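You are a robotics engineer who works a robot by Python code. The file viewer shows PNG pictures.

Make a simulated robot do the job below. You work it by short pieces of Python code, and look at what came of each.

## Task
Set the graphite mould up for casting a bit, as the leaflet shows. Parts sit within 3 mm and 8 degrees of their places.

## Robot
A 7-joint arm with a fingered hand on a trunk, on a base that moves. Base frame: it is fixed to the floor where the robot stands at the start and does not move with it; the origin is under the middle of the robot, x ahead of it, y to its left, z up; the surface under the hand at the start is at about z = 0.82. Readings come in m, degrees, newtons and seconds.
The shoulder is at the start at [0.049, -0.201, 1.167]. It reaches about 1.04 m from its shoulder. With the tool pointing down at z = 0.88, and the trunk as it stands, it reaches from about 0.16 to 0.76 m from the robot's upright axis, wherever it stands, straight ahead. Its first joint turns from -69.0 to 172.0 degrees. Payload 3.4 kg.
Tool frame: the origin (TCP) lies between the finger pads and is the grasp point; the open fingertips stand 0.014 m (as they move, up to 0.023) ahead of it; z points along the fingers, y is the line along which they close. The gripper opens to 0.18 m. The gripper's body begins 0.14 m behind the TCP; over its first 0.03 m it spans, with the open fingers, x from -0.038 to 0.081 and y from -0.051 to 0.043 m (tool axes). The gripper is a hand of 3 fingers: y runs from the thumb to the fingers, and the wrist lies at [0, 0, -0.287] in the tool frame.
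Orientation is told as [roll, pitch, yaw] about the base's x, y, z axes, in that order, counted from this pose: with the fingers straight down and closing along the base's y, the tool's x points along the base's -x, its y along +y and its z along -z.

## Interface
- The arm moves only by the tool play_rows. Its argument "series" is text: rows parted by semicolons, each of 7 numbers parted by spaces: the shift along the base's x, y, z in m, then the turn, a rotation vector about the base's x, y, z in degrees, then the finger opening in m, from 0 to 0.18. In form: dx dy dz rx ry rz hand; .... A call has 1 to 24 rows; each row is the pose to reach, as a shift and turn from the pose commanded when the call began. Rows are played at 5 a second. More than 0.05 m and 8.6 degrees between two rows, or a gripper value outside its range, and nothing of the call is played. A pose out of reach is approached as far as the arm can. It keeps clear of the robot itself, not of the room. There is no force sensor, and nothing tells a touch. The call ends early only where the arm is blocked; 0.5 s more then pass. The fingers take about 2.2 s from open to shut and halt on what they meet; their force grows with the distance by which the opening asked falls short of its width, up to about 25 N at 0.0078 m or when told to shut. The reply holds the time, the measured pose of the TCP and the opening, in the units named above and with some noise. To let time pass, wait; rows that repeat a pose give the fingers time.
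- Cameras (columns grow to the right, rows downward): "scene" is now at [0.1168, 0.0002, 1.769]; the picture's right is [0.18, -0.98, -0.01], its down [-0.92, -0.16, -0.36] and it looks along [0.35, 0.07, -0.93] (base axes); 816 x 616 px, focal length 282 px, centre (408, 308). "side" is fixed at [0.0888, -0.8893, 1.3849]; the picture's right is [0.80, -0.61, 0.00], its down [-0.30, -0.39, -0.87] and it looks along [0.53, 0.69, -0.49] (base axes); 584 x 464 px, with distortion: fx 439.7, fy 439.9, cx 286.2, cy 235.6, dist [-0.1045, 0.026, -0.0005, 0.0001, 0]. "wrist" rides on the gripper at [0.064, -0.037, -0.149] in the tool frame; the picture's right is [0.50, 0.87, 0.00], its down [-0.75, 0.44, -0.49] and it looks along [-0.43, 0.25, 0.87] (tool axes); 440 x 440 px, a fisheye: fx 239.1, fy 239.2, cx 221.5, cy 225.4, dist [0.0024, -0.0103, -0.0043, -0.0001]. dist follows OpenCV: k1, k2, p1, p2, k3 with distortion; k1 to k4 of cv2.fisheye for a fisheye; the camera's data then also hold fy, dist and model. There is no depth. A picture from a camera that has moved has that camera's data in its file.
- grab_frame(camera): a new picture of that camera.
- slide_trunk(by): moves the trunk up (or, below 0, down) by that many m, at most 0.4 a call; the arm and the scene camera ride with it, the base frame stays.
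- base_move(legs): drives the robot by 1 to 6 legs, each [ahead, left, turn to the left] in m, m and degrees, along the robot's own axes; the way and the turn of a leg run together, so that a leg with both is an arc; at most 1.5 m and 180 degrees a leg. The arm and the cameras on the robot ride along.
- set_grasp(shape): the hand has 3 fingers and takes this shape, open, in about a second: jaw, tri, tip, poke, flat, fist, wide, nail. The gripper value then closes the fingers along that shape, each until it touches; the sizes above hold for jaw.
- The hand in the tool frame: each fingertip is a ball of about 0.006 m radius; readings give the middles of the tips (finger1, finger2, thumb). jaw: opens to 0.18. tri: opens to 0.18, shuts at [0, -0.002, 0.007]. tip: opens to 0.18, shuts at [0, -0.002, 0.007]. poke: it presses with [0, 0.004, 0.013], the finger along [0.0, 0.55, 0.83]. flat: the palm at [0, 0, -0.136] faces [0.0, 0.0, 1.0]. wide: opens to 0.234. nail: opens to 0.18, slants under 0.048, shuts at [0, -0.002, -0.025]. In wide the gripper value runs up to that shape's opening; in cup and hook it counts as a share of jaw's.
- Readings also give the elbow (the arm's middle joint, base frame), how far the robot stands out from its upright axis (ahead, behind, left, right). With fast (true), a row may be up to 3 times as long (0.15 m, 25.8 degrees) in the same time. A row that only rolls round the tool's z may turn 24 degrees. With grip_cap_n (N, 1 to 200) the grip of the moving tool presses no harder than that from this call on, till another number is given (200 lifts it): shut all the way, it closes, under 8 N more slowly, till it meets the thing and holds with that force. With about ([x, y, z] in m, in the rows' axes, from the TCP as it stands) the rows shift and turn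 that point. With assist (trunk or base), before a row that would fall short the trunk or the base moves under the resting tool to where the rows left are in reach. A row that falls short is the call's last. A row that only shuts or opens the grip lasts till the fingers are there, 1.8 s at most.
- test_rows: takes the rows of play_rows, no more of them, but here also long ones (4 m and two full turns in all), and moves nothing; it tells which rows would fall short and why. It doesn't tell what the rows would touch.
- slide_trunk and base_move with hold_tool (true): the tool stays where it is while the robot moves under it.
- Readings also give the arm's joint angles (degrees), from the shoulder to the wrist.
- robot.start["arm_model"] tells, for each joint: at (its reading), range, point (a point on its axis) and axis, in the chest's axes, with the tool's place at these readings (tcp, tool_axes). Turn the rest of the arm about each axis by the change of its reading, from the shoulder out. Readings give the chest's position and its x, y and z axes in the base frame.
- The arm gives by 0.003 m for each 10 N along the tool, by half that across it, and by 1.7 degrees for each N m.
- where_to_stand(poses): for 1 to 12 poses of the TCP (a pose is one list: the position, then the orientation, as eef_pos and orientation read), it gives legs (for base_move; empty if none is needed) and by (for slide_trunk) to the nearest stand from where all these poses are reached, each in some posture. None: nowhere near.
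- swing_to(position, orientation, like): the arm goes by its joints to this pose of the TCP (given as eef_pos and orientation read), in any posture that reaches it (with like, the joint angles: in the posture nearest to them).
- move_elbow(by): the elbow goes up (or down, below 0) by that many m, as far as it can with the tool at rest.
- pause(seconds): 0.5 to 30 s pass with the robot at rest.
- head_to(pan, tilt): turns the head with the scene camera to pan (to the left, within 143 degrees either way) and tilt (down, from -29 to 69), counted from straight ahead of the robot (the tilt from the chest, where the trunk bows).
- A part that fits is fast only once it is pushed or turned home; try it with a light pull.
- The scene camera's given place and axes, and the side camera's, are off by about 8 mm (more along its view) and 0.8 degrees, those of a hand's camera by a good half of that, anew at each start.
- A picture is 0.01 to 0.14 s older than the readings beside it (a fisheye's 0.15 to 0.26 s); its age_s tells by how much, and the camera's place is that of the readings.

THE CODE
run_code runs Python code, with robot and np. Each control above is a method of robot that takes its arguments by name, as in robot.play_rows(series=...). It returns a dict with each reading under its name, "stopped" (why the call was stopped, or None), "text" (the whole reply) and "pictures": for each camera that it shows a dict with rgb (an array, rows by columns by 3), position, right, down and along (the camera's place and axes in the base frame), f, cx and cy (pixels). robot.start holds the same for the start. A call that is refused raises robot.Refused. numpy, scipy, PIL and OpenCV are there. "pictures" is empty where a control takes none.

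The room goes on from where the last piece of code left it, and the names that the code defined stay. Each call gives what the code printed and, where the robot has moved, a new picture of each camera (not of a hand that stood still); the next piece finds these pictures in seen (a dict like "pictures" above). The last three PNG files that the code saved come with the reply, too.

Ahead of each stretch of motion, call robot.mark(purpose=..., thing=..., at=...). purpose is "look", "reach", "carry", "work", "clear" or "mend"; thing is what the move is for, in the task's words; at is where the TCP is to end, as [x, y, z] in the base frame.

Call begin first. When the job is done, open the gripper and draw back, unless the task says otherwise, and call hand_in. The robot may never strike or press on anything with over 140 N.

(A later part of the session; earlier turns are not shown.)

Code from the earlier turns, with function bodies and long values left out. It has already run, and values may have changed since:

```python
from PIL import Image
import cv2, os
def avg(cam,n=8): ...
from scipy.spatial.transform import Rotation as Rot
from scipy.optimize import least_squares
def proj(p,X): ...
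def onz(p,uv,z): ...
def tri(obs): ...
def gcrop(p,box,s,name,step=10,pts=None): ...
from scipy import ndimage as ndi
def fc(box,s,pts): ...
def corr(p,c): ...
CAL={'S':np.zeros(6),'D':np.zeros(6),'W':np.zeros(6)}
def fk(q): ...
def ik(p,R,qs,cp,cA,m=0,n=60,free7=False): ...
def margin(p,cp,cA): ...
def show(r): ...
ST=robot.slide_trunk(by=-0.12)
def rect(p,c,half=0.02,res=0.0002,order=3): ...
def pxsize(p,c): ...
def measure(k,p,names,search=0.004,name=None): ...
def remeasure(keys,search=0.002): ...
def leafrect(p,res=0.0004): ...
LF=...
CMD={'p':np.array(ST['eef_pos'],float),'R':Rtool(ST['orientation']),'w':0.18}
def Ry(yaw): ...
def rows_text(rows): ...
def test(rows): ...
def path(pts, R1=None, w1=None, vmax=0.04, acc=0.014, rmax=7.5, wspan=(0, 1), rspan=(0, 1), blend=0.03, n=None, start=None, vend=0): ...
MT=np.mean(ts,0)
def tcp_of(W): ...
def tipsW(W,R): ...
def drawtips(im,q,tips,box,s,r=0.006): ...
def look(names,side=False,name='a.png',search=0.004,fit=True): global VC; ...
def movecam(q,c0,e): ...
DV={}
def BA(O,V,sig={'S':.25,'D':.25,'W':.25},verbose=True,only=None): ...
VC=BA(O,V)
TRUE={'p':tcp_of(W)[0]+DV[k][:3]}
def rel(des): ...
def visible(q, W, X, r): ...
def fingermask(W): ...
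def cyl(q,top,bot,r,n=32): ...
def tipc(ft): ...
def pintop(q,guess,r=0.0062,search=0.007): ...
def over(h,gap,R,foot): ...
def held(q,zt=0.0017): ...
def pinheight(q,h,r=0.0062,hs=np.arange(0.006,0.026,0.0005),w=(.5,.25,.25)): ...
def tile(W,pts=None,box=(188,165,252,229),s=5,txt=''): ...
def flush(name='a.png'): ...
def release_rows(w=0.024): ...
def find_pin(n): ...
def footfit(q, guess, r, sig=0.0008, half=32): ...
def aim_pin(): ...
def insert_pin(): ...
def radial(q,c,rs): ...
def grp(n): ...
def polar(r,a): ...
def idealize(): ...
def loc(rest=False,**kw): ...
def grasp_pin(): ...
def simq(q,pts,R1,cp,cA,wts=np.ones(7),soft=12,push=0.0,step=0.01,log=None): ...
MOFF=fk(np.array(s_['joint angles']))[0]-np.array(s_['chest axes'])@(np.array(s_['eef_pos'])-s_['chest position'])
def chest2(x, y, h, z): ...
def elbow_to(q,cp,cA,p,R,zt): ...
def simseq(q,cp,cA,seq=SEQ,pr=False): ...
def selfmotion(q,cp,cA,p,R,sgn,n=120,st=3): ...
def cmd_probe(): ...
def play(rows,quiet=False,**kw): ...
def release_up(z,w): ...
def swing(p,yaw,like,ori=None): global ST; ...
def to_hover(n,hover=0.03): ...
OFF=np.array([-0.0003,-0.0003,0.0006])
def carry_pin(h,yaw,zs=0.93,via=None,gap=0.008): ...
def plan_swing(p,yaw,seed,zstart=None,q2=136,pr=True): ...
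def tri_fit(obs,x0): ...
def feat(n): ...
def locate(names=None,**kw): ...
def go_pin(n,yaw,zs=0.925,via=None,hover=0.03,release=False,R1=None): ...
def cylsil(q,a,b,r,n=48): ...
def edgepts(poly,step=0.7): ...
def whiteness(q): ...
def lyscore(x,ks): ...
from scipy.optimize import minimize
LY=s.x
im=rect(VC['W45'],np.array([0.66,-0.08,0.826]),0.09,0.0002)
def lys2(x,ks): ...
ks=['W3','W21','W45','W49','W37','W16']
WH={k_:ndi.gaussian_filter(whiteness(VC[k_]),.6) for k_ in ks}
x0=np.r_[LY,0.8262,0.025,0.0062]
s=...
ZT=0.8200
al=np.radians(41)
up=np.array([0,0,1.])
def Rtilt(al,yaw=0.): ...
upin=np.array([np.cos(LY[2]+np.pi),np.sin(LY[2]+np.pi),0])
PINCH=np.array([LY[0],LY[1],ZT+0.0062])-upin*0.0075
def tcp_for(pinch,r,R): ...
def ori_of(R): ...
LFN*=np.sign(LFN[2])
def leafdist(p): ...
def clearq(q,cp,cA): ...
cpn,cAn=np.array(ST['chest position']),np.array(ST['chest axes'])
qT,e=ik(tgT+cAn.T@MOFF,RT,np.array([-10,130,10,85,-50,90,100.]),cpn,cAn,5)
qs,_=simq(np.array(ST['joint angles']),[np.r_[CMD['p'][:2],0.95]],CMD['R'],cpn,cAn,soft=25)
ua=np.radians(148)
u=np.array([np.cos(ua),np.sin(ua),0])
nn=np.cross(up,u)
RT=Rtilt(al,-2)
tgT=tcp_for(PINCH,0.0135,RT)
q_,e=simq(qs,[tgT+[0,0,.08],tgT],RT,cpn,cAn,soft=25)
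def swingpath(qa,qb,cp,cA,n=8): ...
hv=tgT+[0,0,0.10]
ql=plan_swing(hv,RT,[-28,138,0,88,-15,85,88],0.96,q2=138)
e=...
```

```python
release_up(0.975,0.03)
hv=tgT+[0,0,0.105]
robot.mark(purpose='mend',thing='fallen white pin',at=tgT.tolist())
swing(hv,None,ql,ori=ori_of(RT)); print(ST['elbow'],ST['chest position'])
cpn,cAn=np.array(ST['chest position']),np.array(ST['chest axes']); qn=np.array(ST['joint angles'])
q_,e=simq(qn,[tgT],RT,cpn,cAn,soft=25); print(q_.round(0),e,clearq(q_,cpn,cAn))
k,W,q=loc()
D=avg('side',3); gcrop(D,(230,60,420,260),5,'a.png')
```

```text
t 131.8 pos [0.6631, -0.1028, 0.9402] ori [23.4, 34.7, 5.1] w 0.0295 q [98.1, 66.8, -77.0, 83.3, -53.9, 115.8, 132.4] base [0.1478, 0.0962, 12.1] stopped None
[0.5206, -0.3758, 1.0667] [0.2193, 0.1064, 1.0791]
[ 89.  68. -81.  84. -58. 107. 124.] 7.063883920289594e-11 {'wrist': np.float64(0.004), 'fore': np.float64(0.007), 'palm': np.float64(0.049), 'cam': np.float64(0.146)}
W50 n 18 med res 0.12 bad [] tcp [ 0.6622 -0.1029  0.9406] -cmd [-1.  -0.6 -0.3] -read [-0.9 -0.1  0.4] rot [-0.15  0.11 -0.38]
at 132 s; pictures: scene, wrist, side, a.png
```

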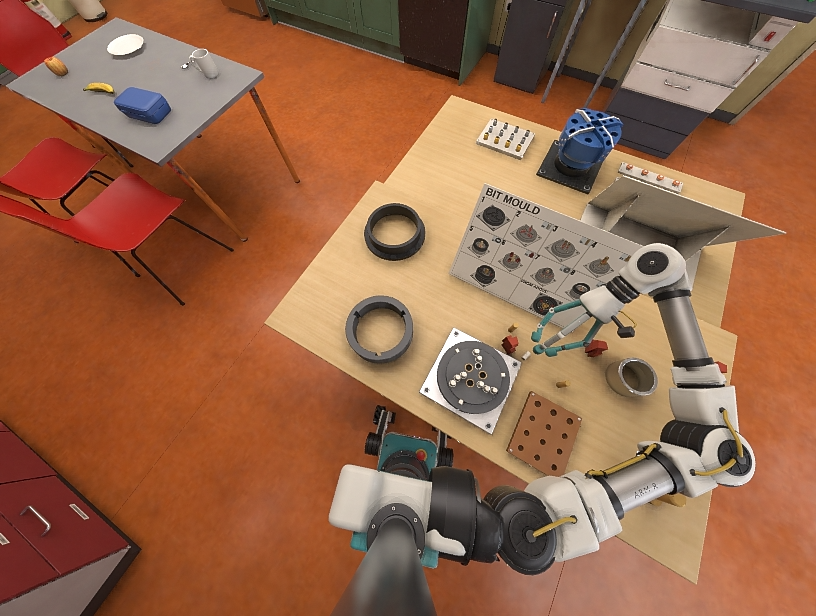

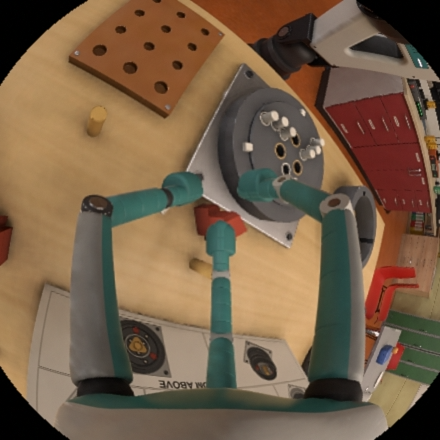

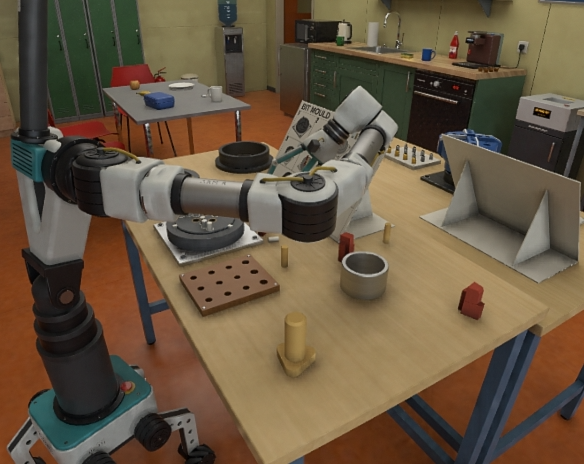

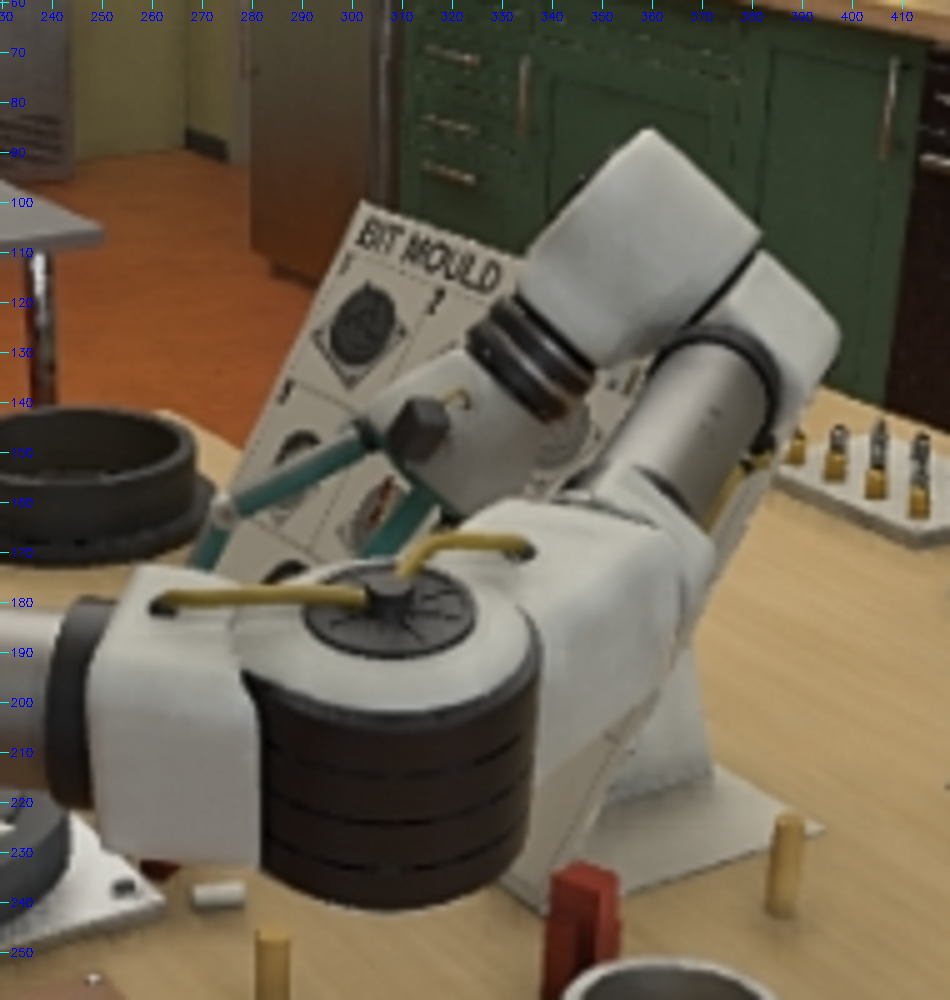

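```python
def wristgeo(q,cp,cA):
    a,B,P_,A_=fk(q); w=lambda x: cp+cA.T@(x-MOFF); wr=a-B[:,2]*0.287; fa=P_[4]+A_[4]*((wr-P_[4])@A_[4]); side=(fa-wr)/np.linalg.norm(fa-wr)
    return w(wr),cA.T@side,cA.T@A_[4],np.linalg.norm(fa-wr)
wr,side,fdir,dist=wristgeo(qn,cpn,cAn); print(wr,side,dist)
def cylpts(a,b,r,n=24,m=4):
    ax=(b-a)/np.linalg.norm(b-a); e1=np.cross(ax,[0.3,0.2,1.]); e1/=np.linalg.norm(e1); e2=np.cross(ax,e1); th=np.linspace(0,2*np.pi,n,endpoint=False)
    return np.vstack([a+(b-a)*t+r*(np.outer(np.cos(th),e1)+np.outer(np.sin(th),e2)) for t in np.linspace(0,1,m)])
def wpts(q,cp,cA,m=2):
    wr,side,fdir,dist=wristgeo(q,cp,cA); return cylpts(wr-side*0.035,wr+side*0.092,0.043,m=m)
S=avg('scene',3); qS=corr(S,CAL['S'])
a=gcrop(D,(310,70,420,170),6,None,pts=proj(VC['D0'],wpts(qn,cpn,cAn))); b=gcrop(S,(610,220,720,320),6,None,pts=proj(qS,wpts(qn,cpn,cAn))); Image.fromarray(np.hstack([a,b])).save('a.png')
for uadeg,aldeg in ((148,41),(145,40)):
    u=np.array([np.cos(np.radians(uadeg)),np.sin(np.radians(uadeg)),0]); nn=np.cross(up,u); R_=Rtilt(np.radians(aldeg),uadeg-150)
    for qq,el,e in selfmotion(qn,cpn,cAn,CMD['p'],CMD['R'],1)[::6]:
        q_,e=simq(qq,[tgT],R_,cpn,cAn,soft=10); print(uadeg,qq.round(0),el[2].round(3),'->',q_.round(0),round(min(leafdist(p) for p in wpts(q_,cpn,cAn,6)),3))
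```

```text
[ 0.8233 -0.2006  1.1573] [ 0.4514 -0.6436 -0.6182] 0.06632992659319545
148 [ 98.  67. -77.  83. -54. 116. 132.] 1.069 -> [ 89.  68. -81.  84. -58. 107. 124.] 0.01
148 [108.  68. -91.  84. -50. 113. 129.] 1.092 -> [100.  69. -95.  85. -55. 103. 122.] 0.011
148 [ 118.   68. -105.   84.  -47.  110.  127.] 1.116 -> [ 110.   69. -108.   85.  -51.  100.  120.] 0.014
148 [ 128.   67. -119.   85.  -44.  107.  124.] 1.14 -> [ 120.   67. -122.   86.  -47.   97.  117.] 0.018
148 [ 138.   65. -132.   85.  -40.  104.  120.] 1.166 -> [ 129.   65. -135.   86.  -43.   94.  114.] 0.021
148 [ 147.   61. -146.   86.  -35.  100.  116.] 1.196 -> [ 136.   62. -146.   87.  -39.   91.  110.] 0.025
145 [ 98.  67. -77.  83. -54. 116. 132.] 1.069 -> [ 89.  70. -80.  86. -58. 104. 127.] 0.02
145 [108.  68. -91.  84. -50. 113. 129.] 1.092 -> [100.  70. -94.  86. -55. 101. 124.] 0.022
145 [ 118.   68. -105.   84.  -47.  110.  127.] 1.116 -> [ 110.   70. -108.   87.  -51.   98.  122.] 0.025
145 [ 128.   67. -119.   85.  -44.  107.  124.] 1.14 -> [ 121.   69. -122.   87.  -48.   95.  120.] 0.028
145 [ 138.   65. -132.   85.  -40.  104.  120.] 1.166 -> [ 130.   67. -135.   88.  -44.   92.  117.] 0.032
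145 [ 147.   61. -146.   86.  -35.  100.  116.] 1.196 -> [ 137.   64. -146.   88.  -40.   89.  113.] 0.035
at 132 s; pictures: a.png
```

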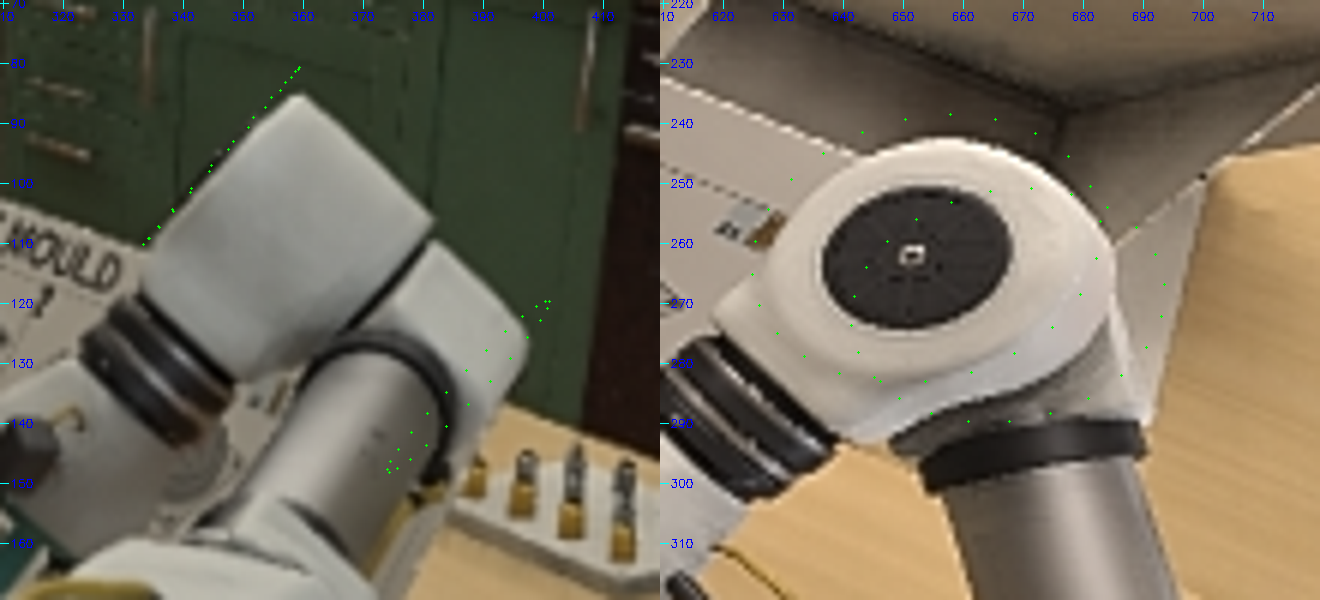

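```python
robot.mark(purpose='mend',thing='fallen white pin',at=tgT.tolist())
ST=robot.move_elbow(by=0.075); show(ST); print(ST['elbow'])
ua=np.radians(147.5); u=np.array([np.cos(ua),np.sin(ua),0]); nn=np.cross(up,u); RT=Rtilt(al,-2.5); tgT=tcp_for(PINCH,0.0135,RT)
print(cmd_probe()-CMD['p'])
rows=path([tgT+[0,0,0.022]-OFF],RT,0.028,vmax=0.02,acc=0.007); play(rows)
k,W,q=loc()
cpn,cAn=np.array(ST['chest position']),np.array(ST['chest axes']); qn=np.array(ST['joint angles']); print('leaflet room',min(leafdist(p) for p in wpts(qn,cpn,cAn,6)))
c=np.array([LY[0],LY[1],0.826]); 
gcrop(W,(150,130,290,270),7,'a.png',pts=cyl(q,c+upin*.012,c-upin*.012,.0064))
```

```text
t 133.4 pos [0.6628, -0.1027, 0.9407] ori [23.5, 34.7, 5.3] w 0.0295 q [123.7, 67.3, -111.6, 84.5, -45.6, 108.2, 125.4] base [0.1477, 0.0962, 12.1] stopped None
[0.5099, -0.3834, 1.1237]
[-0.0007 -0.0002 -0.    ]
t 135.4 pos [0.6627, -0.1015, 0.8575] ori [23.6, 34.8, 5.0] w 0.0279 q [115.7, 68.3, -112.8, 85.6, -49.0, 100.7, 120.7] base [0.1477, 0.0962, 12.1] stopped None
   err mm [-0.8  0.5  0.2] deg [0.07 0.18 0.02]
W51 n 11 med res 0.14 bad [] tcp [ 0.6618 -0.1012  0.8595] -cmd [-1.7  0.7  2.2] -read [-0.9  0.3  2. ] rot [-0.29  0.25 -0.03]
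leaflet room 0.022563010168346855
at 135 s; pictures: scene, wrist, side, a.png
```

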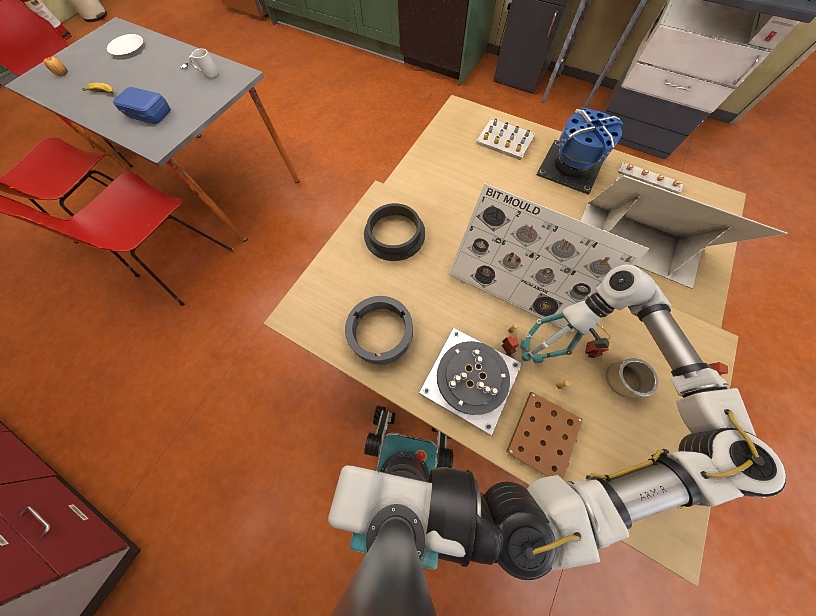

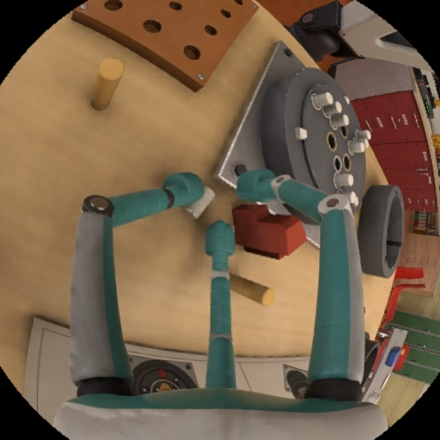

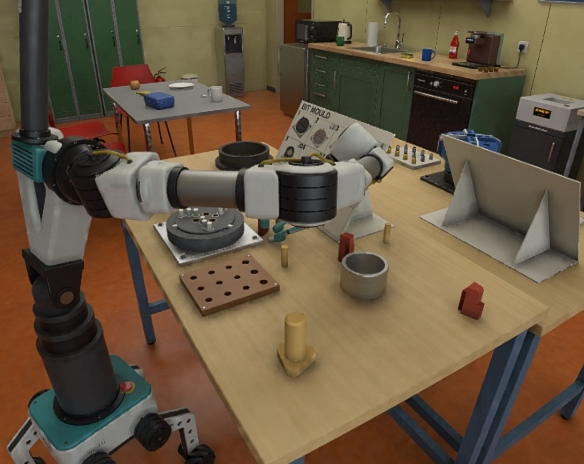

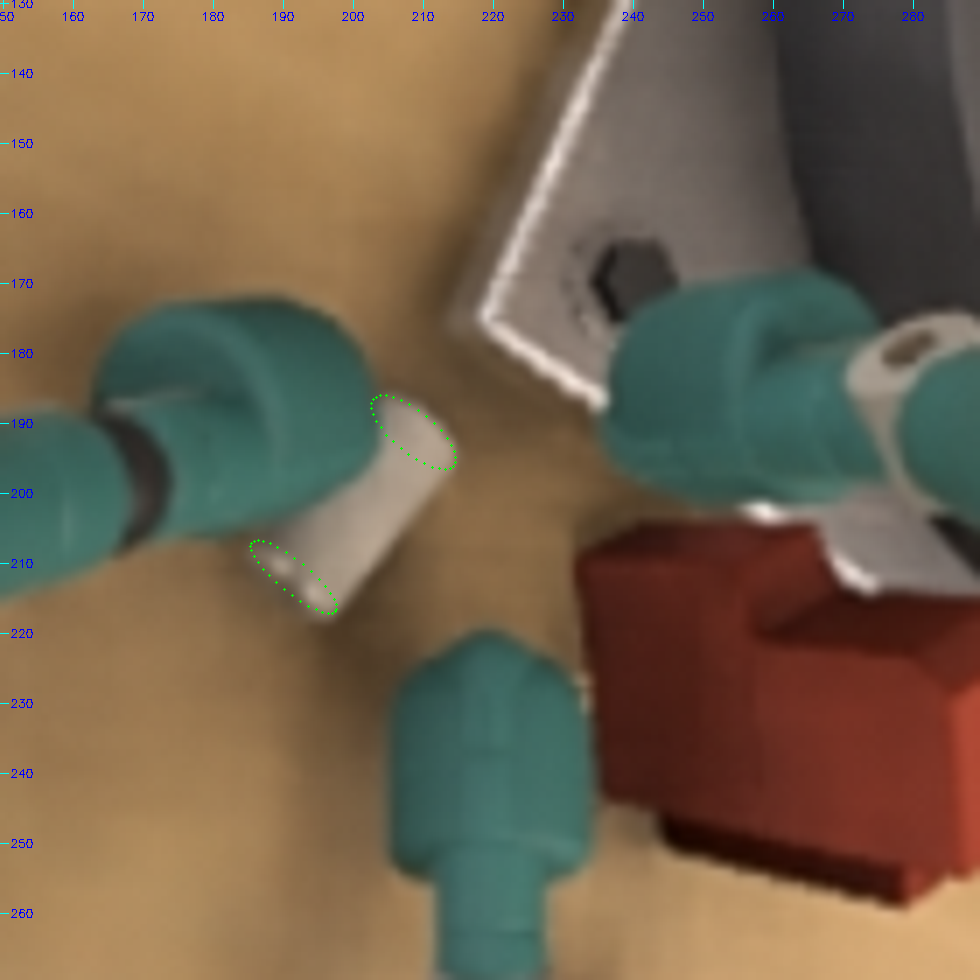

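```python
PINCH=np.array([LY[0],LY[1],0.826])-upin*0.007
des=tcp_for(PINCH,0.0135,TRUE['R']); tg=rel(des); print(des,tg-CMD['p'])
R=CMD['R']; z0=CMD['p'][2]
rows=[(np.r_[tg[:2],z],R,w) for z,w in ((z0-0.004,0.028),(z0-0.011,0.027),(tg[2]+0.0055,0.026),(tg[2]+0.0025,0.025),(tg[2]+0.0012,0.0205),(tg[2],0.017))]+[(tg,R,0.0)]
play(rows,grip_cap_n=6); print(ST['fingertips'])
k,W,q=loc(rest=True,keep=False); print('tips',TRUE['p']+np.array(ST['fingertips'])@TRUE['R'].T)
gcrop(W,(170,160,270,260),9,'a.png',pts=cyl(q,c+upin*.012,c-upin*.012,.0064))
```

```text
[ 0.6627 -0.102   0.8357] [ 0.001  -0.0008 -0.0221]
t 137.3 pos [0.6631, -0.1031, 0.8359] ori [23.6, 34.8, 4.7] w 0.0192 q [113.6, 68.1, -113.1, 85.0, -49.7, 99.1, 119.1] base [0.1477, 0.0962, 12.1] stopped None
   err mm [-1.3 -0.4  0.7] deg [ 0.07  0.18 -0.28]
[[0.0082, 0.0037, 0.0047], [-0.0104, 0.0069, 0.0049], [0.0001, -0.0129, 0.0061]]
W52 n 10 med res 0.16 bad [('bolt0', np.float64(0.9))] tcp [ 0.6633 -0.103   0.8363] -cmd [-1.1 -0.2  1. ] -read [0.2 0.1 0.4] rot [-0.12  0.27 -0.06]
tips [[ 0.6545 -0.0984  0.8386]
 [ 0.6701 -0.0941  0.8289]
 [ 0.6579 -0.1129  0.8275]]
at 137 s; pictures: scene, wrist, side, a.png
```

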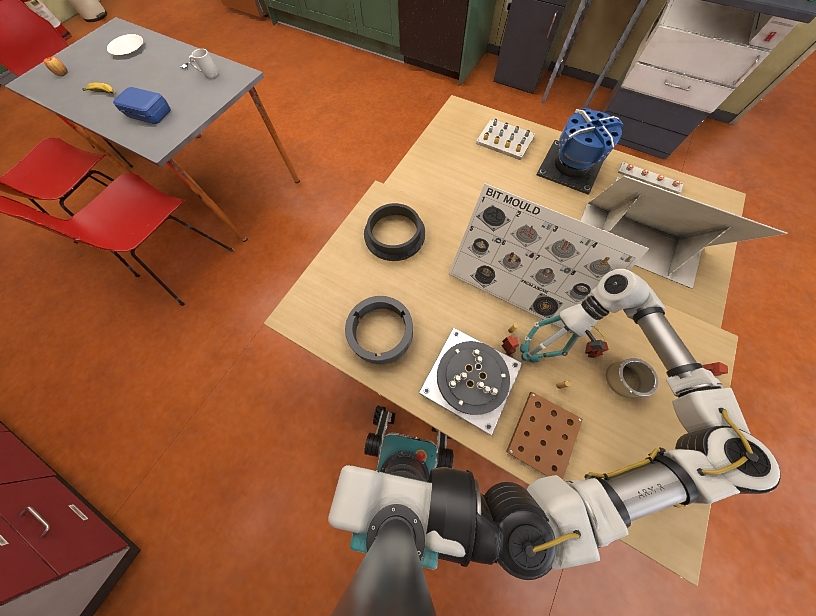

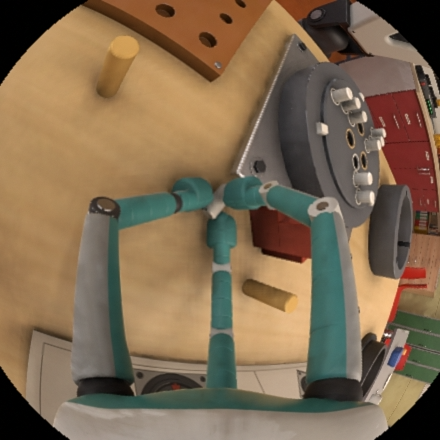

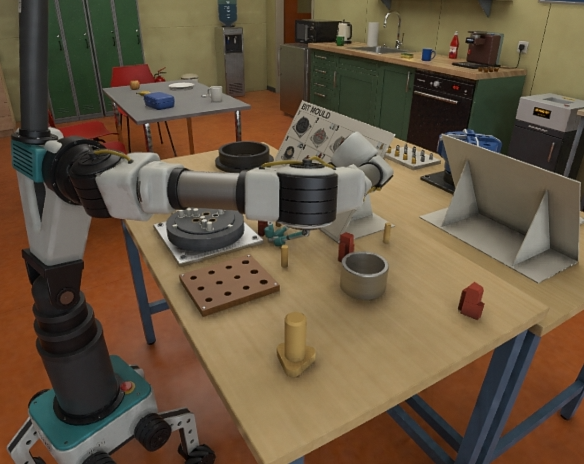

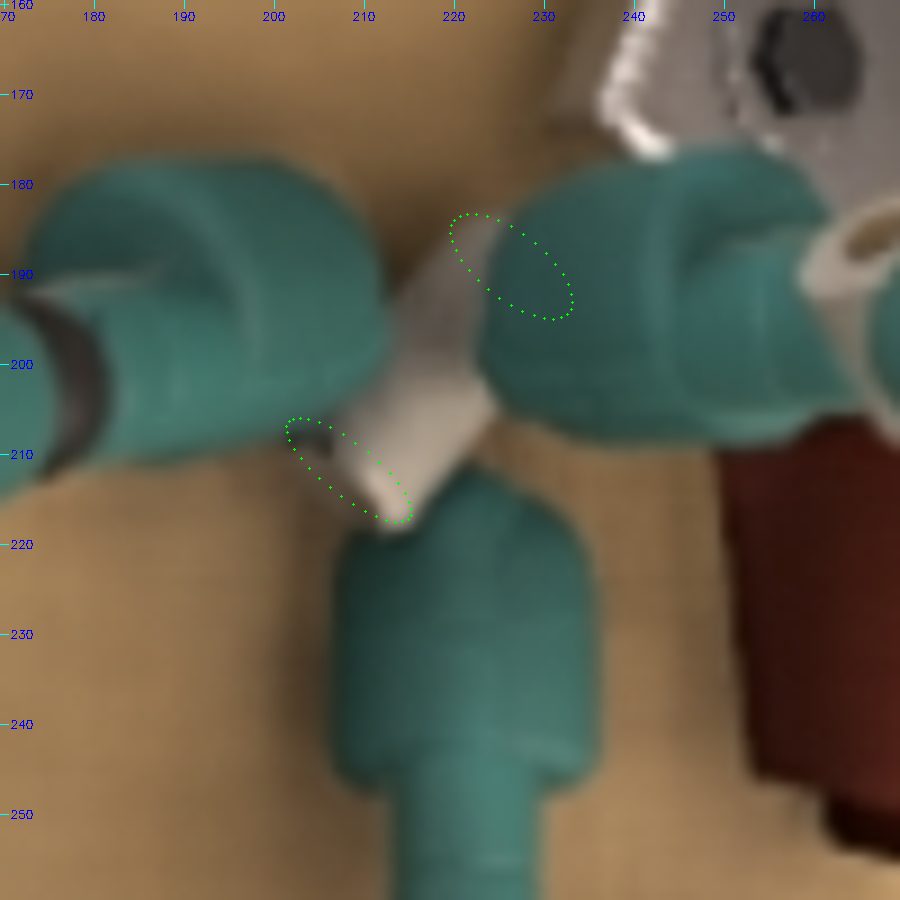

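```python
p=CMD['p'].copy(); R=CMD['R']
play([(p+[0,0,dz]+u*d,R,0.0) for dz,d in ((0.003,0),(0.008,0.001),(0.014,0.002),(0.02,0.003),(0.024,0.003))]); print(ST['fingertips'])
k,W,q=loc(keep=False)
D=avg('side',4)
a=gcrop(W,(180,165,260,245),8,None); b=gcrop(D,(255,210,305,260),12.8,None); Image.fromarray(np.hstack([a,b])).save('a.png')
```

```text
t 138.7 pos [0.6613, -0.1007, 0.8582] ori [23.5, 34.8, 4.8] w 0.0151 q [117.7, 68.4, -114.9, 86.1, -48.4, 100.3, 120.6] base [0.1477, 0.0962, 12.1] stopped None
   err mm [-0.6  0.4 -1. ] deg [-0.01  0.18 -0.12]
[[0.0075, 0.0049, 0.0066], [-0.0109, 0.005, 0.0061], [-0.0001, -0.0133, 0.0068]]
W53 n 9 med res 0.18 bad [] tcp [ 0.6606 -0.1007  0.8553] -cmd [-1.3  0.4 -3.9] -read [-0.7 -0.  -2.9] rot [-0.25  0.03 -0.07]
at 139 s; pictures: scene, wrist, side, a.png
```

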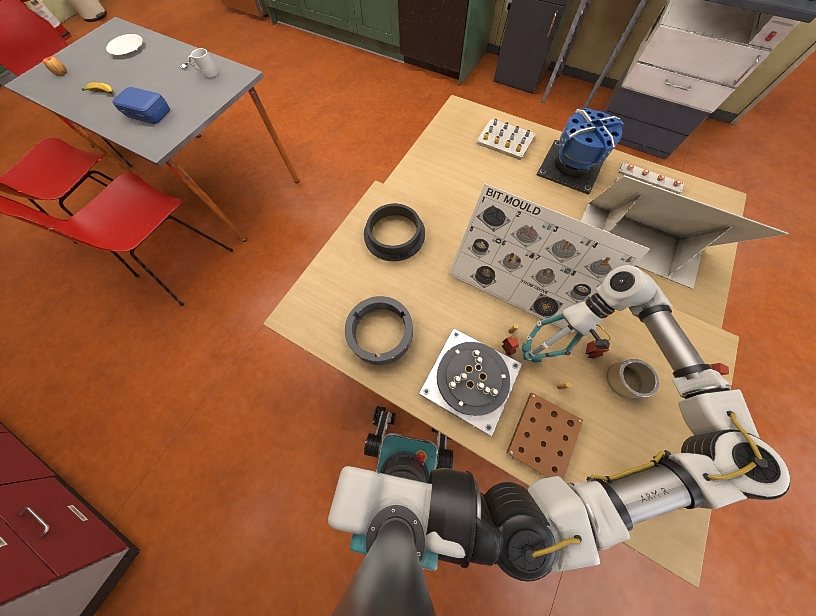

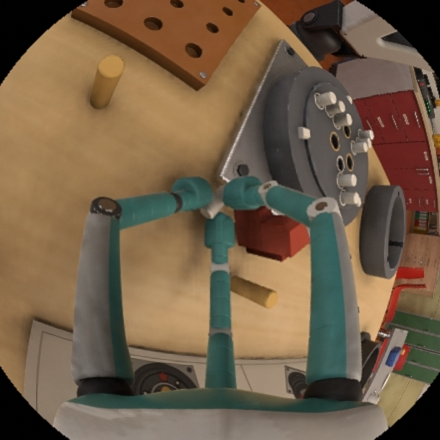

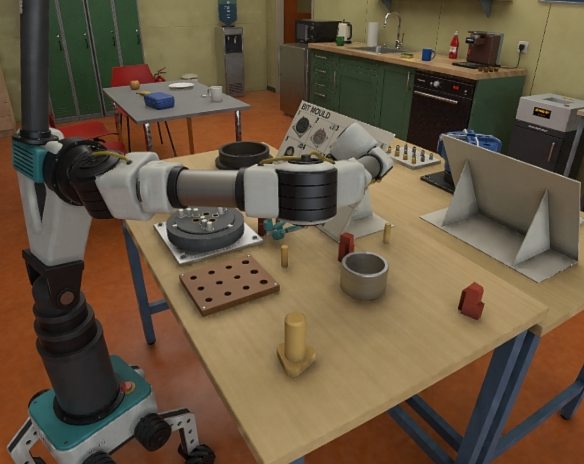

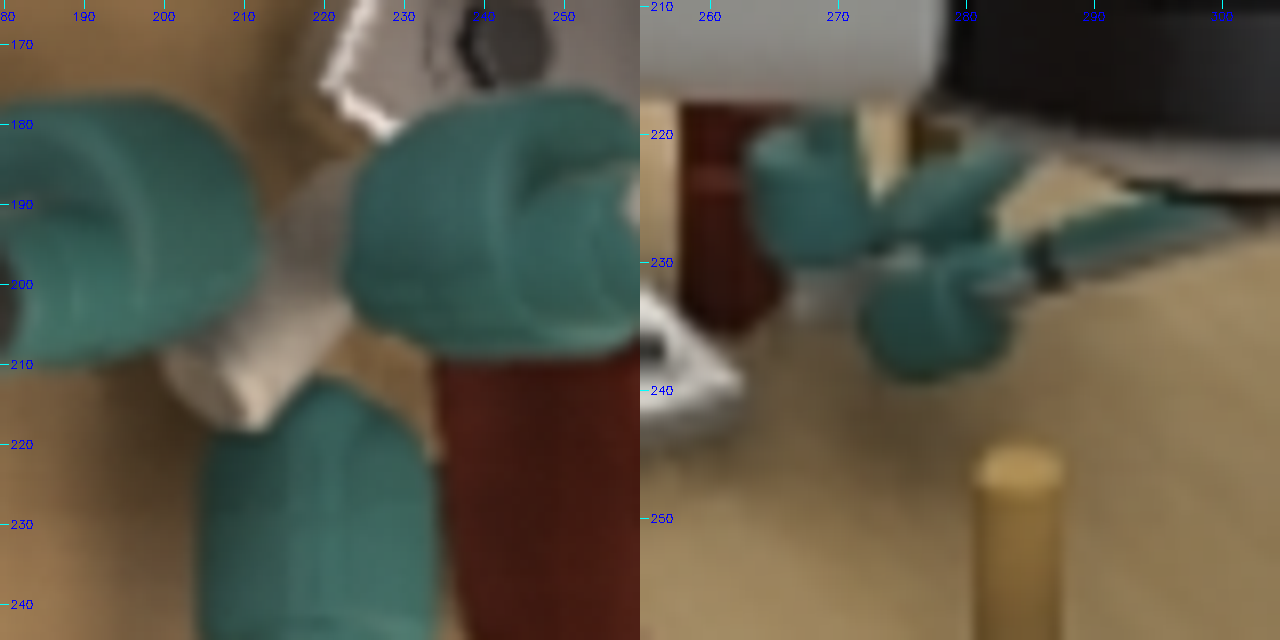

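```python
def t2w(x): return TRUE['pp']+np.array(x)@TRUE['R'].T
ftips=np.array(ST['fingertips'])
def pose(x):
    d=Rot.from_rotvec([x[3],x[4],0]).apply([0,0,1.]); return x[:3],d
def sdist(poly,P): return np.array([cv2.pointPolygonTest(poly.astype(np.float32),(float(a),float(b)),True) for a,b in P])
sil=fc((180,165),8,[(285,410),(315,372),(345,332),(272,213),(300,180),(332,160),(255,431),(163,345),(185,392),(220,420)])
face=fc((180,165),8,[(190,347),(222,375),(243,410)])
def f(x):
    c_,d=pose(x); a,b=t2w(c_-d*.012),t2w(c_+d*.012); r=list(sdist(cylsil(q,a,b,.0063),sil)/.4)
    e=cyl(q,a,b,.0058,48)[:48]; r+=list(sdist(cv2.convexHull(e.astype(np.float32)).reshape(-1,2),face)/.6)
    r+=[(np.linalg.norm(np.cross(t-c_,d))-0.0114)/.0007 for t in ftips]; return np.array(r)
d0=TRUE['R'].T@upin; rv=np.cross([0,0,1],d0); rv=rv/np.linalg.norm(rv)*np.arccos(d0[2])
s=least_squares(f,np.r_[0,0,.012,rv[:2]],diff_step=None,x_scale=[1e-3]*3+[.05]*2,jac=lambda x: np.array([(f(x+h)-f(x-h))/(2*h.sum()) for h in np.diag([2e-4]*3+[.01]*2)]).T); pc_,pd_=pose(s.x); print(s.fun.round(1),pc_,pd_,'world dir',TRUE['R']@pd_,'was',upin)
pfoot=pc_+pd_*.012; print('tips above foot',[(pfoot-t)@pd_ for t in ftips])
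gcrop(W,(190,175,240,225),12,'a.png',pts=cyl(q,t2w(pc_-pd_*.012),t2w(pfoot),.0063))
def R_upright(lean,keep=0.):
    # hand pose that makes the pin point down (less 'keep' rad), the hand leaning toward the bearing 'lean'
    ax=np.cross(pd_,[0,0,1.]); ax/=np.linalg.norm(ax); dd=Rot.from_rotvec(ax*keep).apply(pd_)
    e1=-(np.array([0,0,1.])-dd*dd[2]); e1/=np.linalg.norm(e1); l=np.array([np.cos(lean),np.sin(lean),0])
    return np.c_[l,np.cross([0,0,-1.],l),[0,0,-1.]]@np.c_[e1,np.cross(dd,e1),dd].T
SP=np.array([0.705,-0.16,0.8196])
RU=R_upright(np.radians(175),np.radians(4)); print(ori_of(RU),RU[:,2],RU@pd_)
tgU=SP-RU@pfoot+[0,0,0.0004]; print(tgU,'tips',tgU+ftips@RU.T,'cam',tgU+RU@MT)
rowsU=path([CMD['p']+[0.005,-0.008,0.04],tgU+[0,0,0.045],tgU+[0,0,0.014]-OFF],RU,None,vmax=0.02,acc=0.007,rspan=(.1,.9)); print(len(rowsU)); test(rowsU)
cpn,cAn=np.array(ST['chest position']),np.array(ST['chest axes']); qq=np.array(ST['joint angles'])
for r_ in rowsU[::2]:
    qq,e=simq(qq,[r_[0]],r_[1],cpn,cAn,soft=25); print(r_[0].round(3),qq.round(0),(cpn+cAn.T@fk(qq)[2][3]).round(2),round(min(leafdist(p) for p in wpts(qq,cpn,cAn,4)),3))
```

```text
[ 0.6  0.2  0.3  0.   0.2 -0.3 -1.9 -2.  -1.9 -2.   3.3  6.1  1.8 -0.2 -0.9 -1.1] [-0.0009 -0.002   0.0107] [0.5423 0.2589 0.7993] world dir [-0.8483  0.4853 -0.2119] was [-0.9115  0.4114  0.    ]
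tips above foot [np.float64(0.00895007496743505), np.float64(0.01930239629677417), np.float64(0.017623209971194057)]
[-15.59305043235042, -29.38489455974951, 24.629355000700226] [ 0.5416 -0.0474 -0.8393] [-0.0695  0.0061 -0.9976]
[ 0.6987 -0.1581  0.8401] tips [[ 0.695  -0.1565  0.8297]
 [ 0.7093 -0.1497  0.8391]
 [ 0.7062 -0.1707  0.8375]] cam [ 0.5795 -0.2087  0.9414]
16
every row is in reach
fingertips at the last pose, as now bent (base frame): [[0.695, -0.157, 0.844], [0.709, -0.149, 0.852], [0.706, -0.17, 0.85]]
[ 0.662 -0.101  0.861] [ 118.   69. -115.   86.  -48.  101.  121.] [ 0.51 -0.38  1.1 ] 0.028
[ 0.664 -0.104  0.874] [ 120.   69. -114.   88.  -50.  101.  122.] [ 0.51 -0.39  1.11] 0.034
[ 0.668 -0.111  0.89 ] [ 126.   72. -112.   95.  -58.  100.  123.] [ 0.49 -0.4   1.12] 0.082
[ 0.678 -0.126  0.894] [ 131.   76. -109.  104.  -69.   97.  124.] [ 0.47 -0.41  1.12] 0.14
[ 0.688 -0.141  0.89 ] [ 134.   81. -108.  113.  -80.   94.  124.] [ 0.44 -0.43  1.11] 0.192
[ 0.696 -0.154  0.88 ] [ 136.   86. -107.  124.  -93.   90.  124.] [ 0.41 -0.44  1.09] 0.238
[ 0.699 -0.158  0.864] [ 135.   92. -108.  135. -107.   86.  125.] [ 0.38 -0.45  1.07] 0.272
[ 0.699 -0.158  0.855] [ 134.   93. -109.  138. -111.   84.  126.] [ 0.37 -0.45  1.07] 0.276
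at 139 s; pictures: scene, wrist, side, a.png
```

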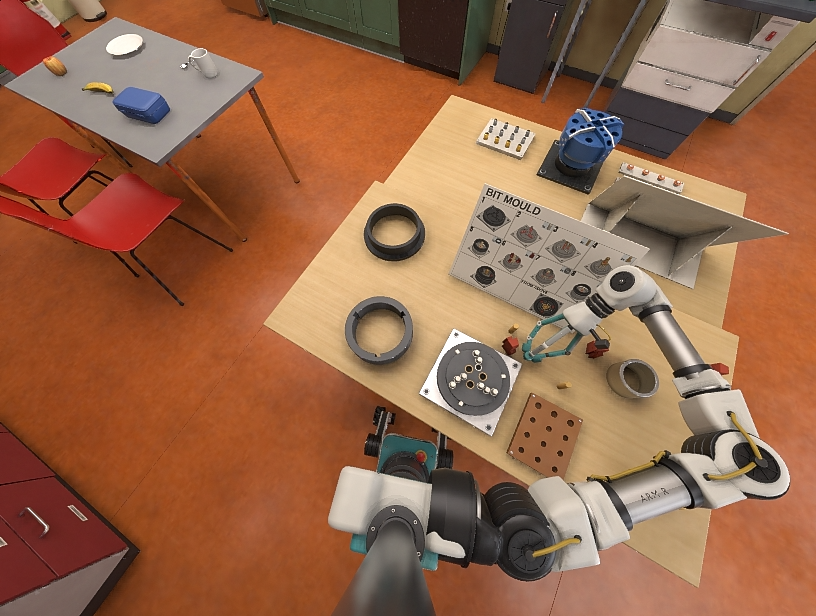

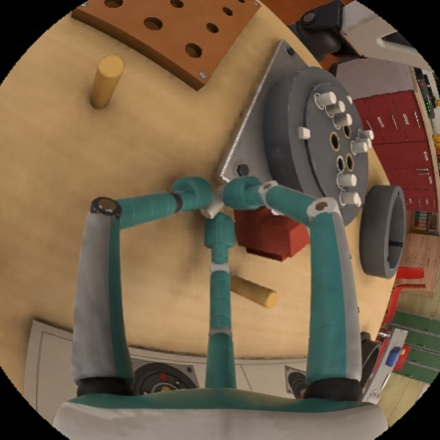

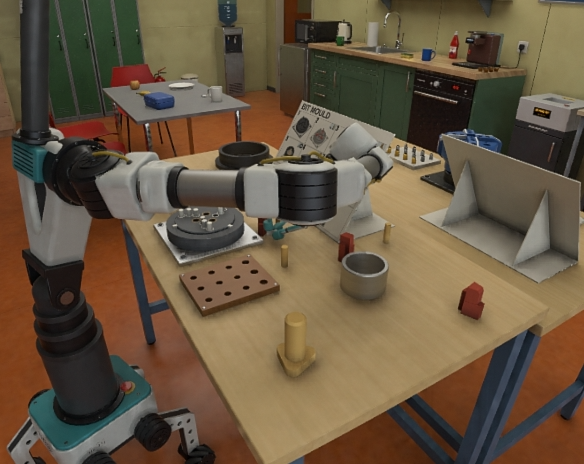

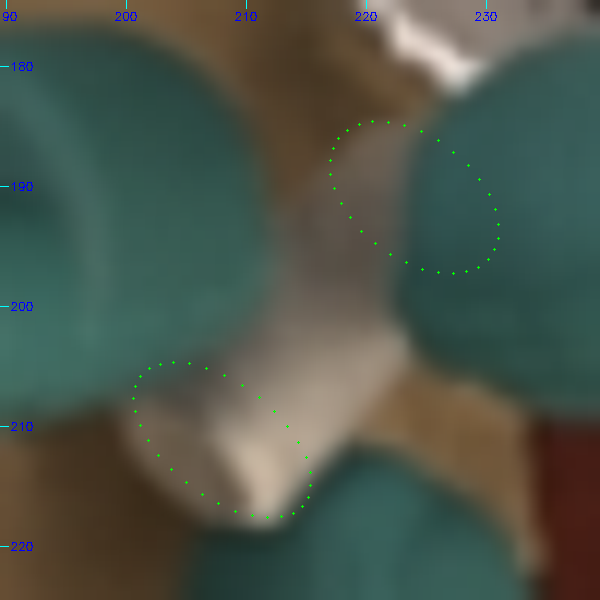

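```python
face=fc((190,175),12,[(150,420),(200,440),(240,480),(250,512),(205,510),(160,485),(128,440)])
sil=fc((190,175),12,[(310,495),(350,445),(400,375),(288,205),(320,160),(375,120),(265,530)])
def f(x):
    c_,d=pose(x); L=x[5]; a,b=t2w(c_-d*(L/2-.001)),t2w(c_+d*(L/2-.001)); r=list(sdist(cylsil(q,a,b,.0065),sil)/.4)
    e=cyl(q,t2w(c_-d*L/2),b,.0055,48)[:48]; r+=list(sdist(cv2.convexHull(e.astype(np.float32)).reshape(-1,2),face)/.6)
    r+=[(np.linalg.norm(np.cross(t-c_,d))-0.0114)/.0008 for t in ftips]+[(L-.025)/.0004]; return np.array(r)
s=least_squares(f,np.r_[0,0,.012,rv[:2],.025],x_scale=[1e-3]*3+[.05]*2+[1e-3],jac=lambda x: np.array([(f(x+h)-f(x-h))/(2*h.sum()) for h in np.diag([2e-4]*3+[.01]*2+[2e-4])]).T); pc_,pd_=pose(s.x); print(s.fun.round(1),s.x[5],pc_,pd_,'world dir',TRUE['R']@pd_)
pfoot=pc_+pd_*s.x[5]/2; print('tips above foot',[round((pfoot-t)@pd_,4) for t in ftips])
gcrop(W,(190,175,240,225),10,'a.png',pts=np.r_[cyl(q,t2w(pc_-pd_*s.x[5]/2),t2w(pfoot),.0055),cylsil(q,t2w(pc_-pd_*.0115),t2w(pc_+pd_*.0115),.0065)])
RU=R_upright(np.radians(175),np.radians(1)); print(ori_of(RU),RU[:,2],RU@pd_)
SP=np.array([0.715,-0.158,0.8196])
tgU=SP-RU@pfoot+[0,0,0.0004]; print(tgU,'tips',tgU+ftips@RU.T,'cam',tgU+RU@MT)
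rowsU=path([CMD['p']+[0.005,-0.008,0.04],tgU+[0,0,0.045],tgU+[0,0,0.012]-OFF],RU,None,vmax=0.02,acc=0.007,rspan=(.08,.92)); print(len(rowsU)); test(rowsU)
qq=np.array(ST['joint angles'])
for r_ in rowsU: qq,e=simq(qq,[r_[0]],r_[1],cpn,cAn,soft=25)
print(qq.round(0),(cpn+cAn.T@fk(qq)[2][3]).round(2))
```

```text
[-0.7 -0.4  0.8  1.1 -0.1 -0.7 -0.   0.8 -0.5 -0.3  1.   0.5 -0.6  0.1 -0.8 -1.9 -0.3  0.7] 0.02529940185025233 [-0.0017 -0.0021  0.0107] [0.7307 0.271  0.6267] world dir [-0.9054  0.4235  0.0297]
tips above foot [np.float64(0.0066), np.float64(0.0203), np.float64(0.017)]
[-22.648927611986323, -46.07969750770593, 25.083069403061607] [ 0.7653 -0.067  -0.6402] [-0.0174  0.0015 -0.9998]
[ 0.7056 -0.1558  0.8377] tips [[ 0.7053 -0.1538  0.8268]
 [ 0.7164 -0.1482  0.8403]
 [ 0.7127 -0.1689  0.837 ]] cam [ 0.5585 -0.2001  0.8965]
19
would fall short: row 16, 17, 18, 19 (row 16: joint 4 at its end (1 is at the shoulder); short by 0.007 m and 5.0 degrees; the last pose is in reach with the trunk moved by 0.1 m; with assist the robot looks for a place from which the rows are in reach)
fingertips at the last pose, as now bent (base frame): [[0.705, -0.154, 0.839], [0.716, -0.147, 0.851], [0.713, -0.169, 0.848]]
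[  74.   98.  -58.  144. -133.   73.  147.] [ 0.34 -0.46  1.1 ]
at 139 s; pictures: scene, wrist, side, a.png
```

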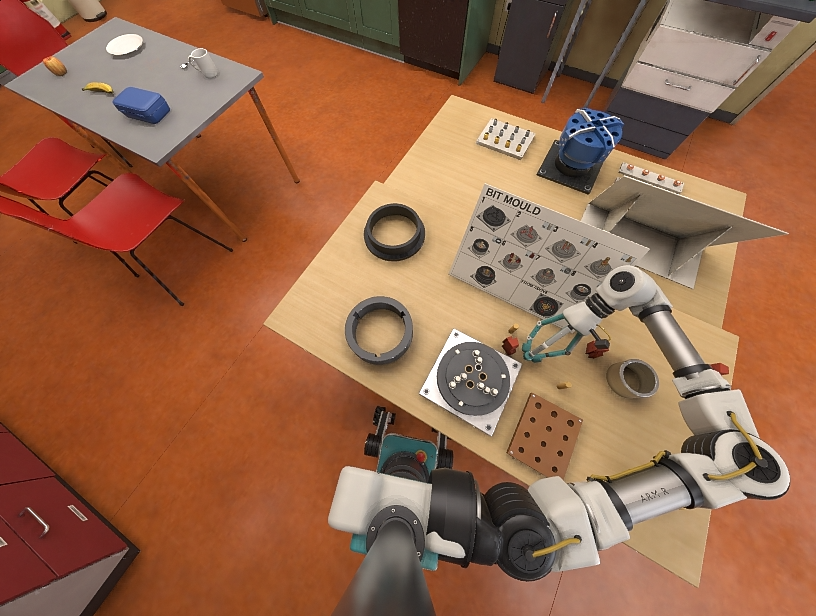

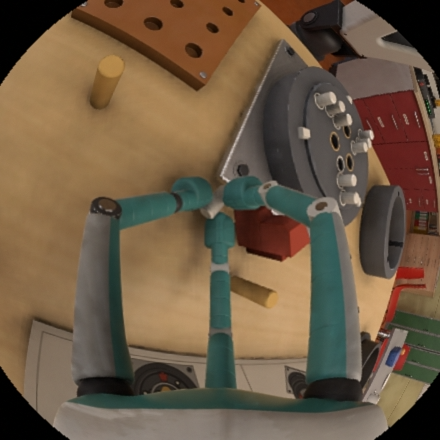

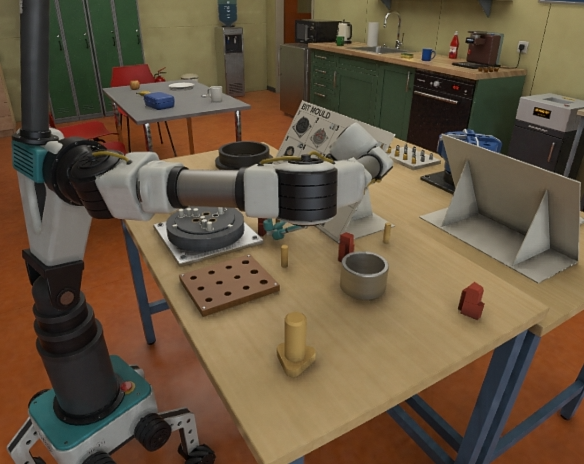

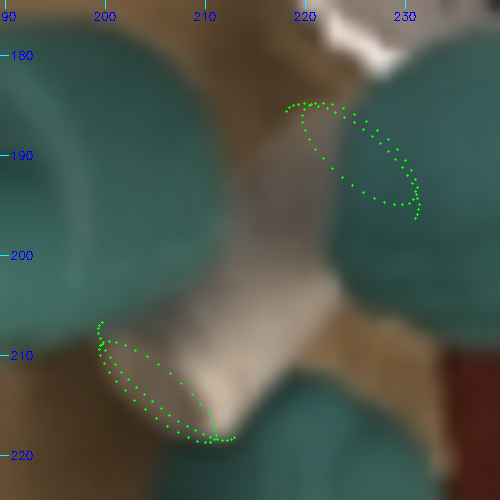

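```python
RU=R_upright(np.radians(203),np.radians(8)); print(ori_of(RU),RU[:,2],RU@pd_)
SP=np.array([0.722,-0.15,0.8196])
tgU=SP-RU@pfoot+[0,0,0.0006]; print(tgU,'tips',tgU+ftips@RU.T,'cam',tgU+RU@MT,'knuckle',tgU+RU@[.05,.029,-.053])
rowsU=path([CMD['p']+[0.005,-0.008,0.04],tgU+[0,0,0.045],tgU+[0,0,0.012]-OFF],RU,None,vmax=0.02,acc=0.007,rspan=(.08,.92)); print(len(rowsU)); test(rowsU+[(tgU,RU,0.)])
qq=np.array(ST['joint angles']); lf=[]
for r_ in rowsU: qq,e=simq(qq,[r_[0]],r_[1],cpn,cAn,soft=25); lf.append(min(leafdist(p) for p in wpts(qq,cpn,cAn,4)))
print(qq.round(0),(cpn+cAn.T@fk(qq)[2][3]).round(2),min(lf))
# finger knuckles against the red block near the start
for r_ in rowsU[:10:2]: print([(r_[0]+r_[1]@[.058*np.cos(a),.058*np.sin(a),-.053]).round(3) for a in np.radians([30,150])])
```

```text
[-18.080071132465857, -39.92525719940536, 49.96159034945396] [ 0.6301  0.2675 -0.729 ] [-0.1281 -0.0544 -0.9903]
[ 0.7147 -0.1516  0.8389] tips [[ 0.7122 -0.1505  0.8282]
 [ 0.721  -0.1397  0.8403]
 [ 0.727  -0.1599  0.8372]] cam [ 0.6132 -0.2565  0.9147] knuckle [ 0.6393 -0.173   0.8386]
19
every row is in reach
fingertips at the last pose, as now bent (base frame): [[0.712, -0.151, 0.829], [0.72, -0.139, 0.84], [0.727, -0.16, 0.837]]
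[ 131.  110. -110.  134. -104.   59.   86.] [ 0.27 -0.46  1.01] 0.027799020850380288
[array([ 0.654, -0.097,  0.939]), array([ 0.737, -0.089,  0.882])]
[array([ 0.653, -0.099,  0.949]), array([ 0.737, -0.09 ,  0.895])]
[array([ 0.642, -0.103,  0.961]), array([ 0.734, -0.089,  0.923])]
[array([ 0.635, -0.114,  0.96 ]), array([ 0.731, -0.092,  0.944])]
[array([ 0.632, -0.129,  0.947]), array([ 0.727, -0.097,  0.953])]
at 139 s; pictures: scene, wrist, side
```

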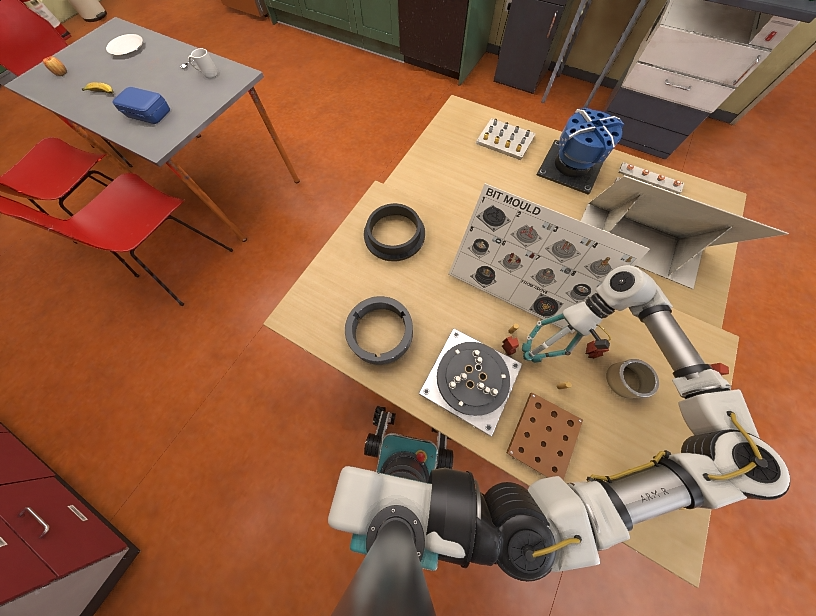

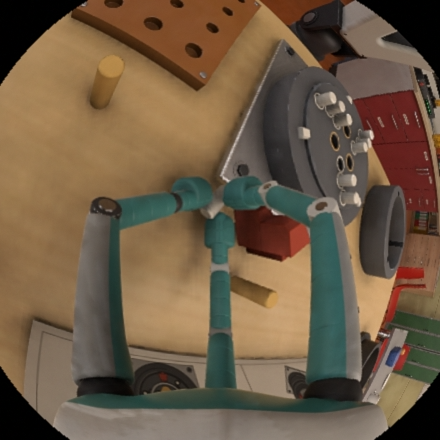

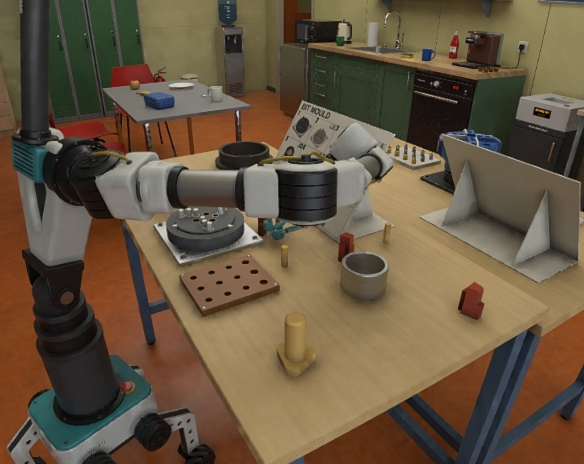

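```python
SP=np.array([0.727,-0.135,0.8196]); tgU=SP-RU@pfoot+[0,0,0.0006]
rowsU=path([CMD['p']+[0.005,-0.008,0.04],tgU+[0,0,0.045],tgU+[0,0,0.011]-OFF],RU,None,vmax=0.02,acc=0.007,rspan=(.08,.92))
assert robot.test_rows(series=rows_text(rowsU+[(tgU,RU,0.)]))['text'].startswith('every')
robot.mark(purpose='mend',thing='fallen white pin',at=tgU.tolist())
play(rowsU); print(ST['fingertips'],ST['elbow'])
k,W,q=loc(keep=False); D=avg('side',4); S=avg('scene',3)
P_=lambda q_: np.r_[cyl(q_,t2w(pc_-pd_*.0126),t2w(pfoot),.006,16)]
a=gcrop(W,(185,170,245,230),10,None,pts=P_(q)); b=gcrop(D,(275,205,325,255),12,None,pts=P_(VC['D0'])); Image.fromarray(np.hstack([a,b])).save('a.png')
```

```text
t 143.3 pos [0.7208, -0.1372, 0.8488] ori [-18.1, -39.9, 49.8] w 0.0133 q [124.2, 106.2, -105.7, 134.4, -106.0, 56.5, 91.4] base [0.1477, 0.0962, 12.1] stopped None
   err mm [ 0.8 -0.9 -0.5] deg [-0.03  0.   -0.17]
[[0.0062, 0.0041, 0.0067], [-0.0114, 0.007, 0.0059], [0.0, -0.0117, 0.0067]] [0.2891, -0.464, 1.031]
W54 n 2 med res 0.14 bad [] tcp [ 0.7172 -0.1354  0.8471] -cmd [-2.9  0.9 -2.3] -read [-3.6  1.8 -1.7] rot [ 0.09  0.12 -0.15]
at 143 s; pictures: scene, wrist, side, a.png
```

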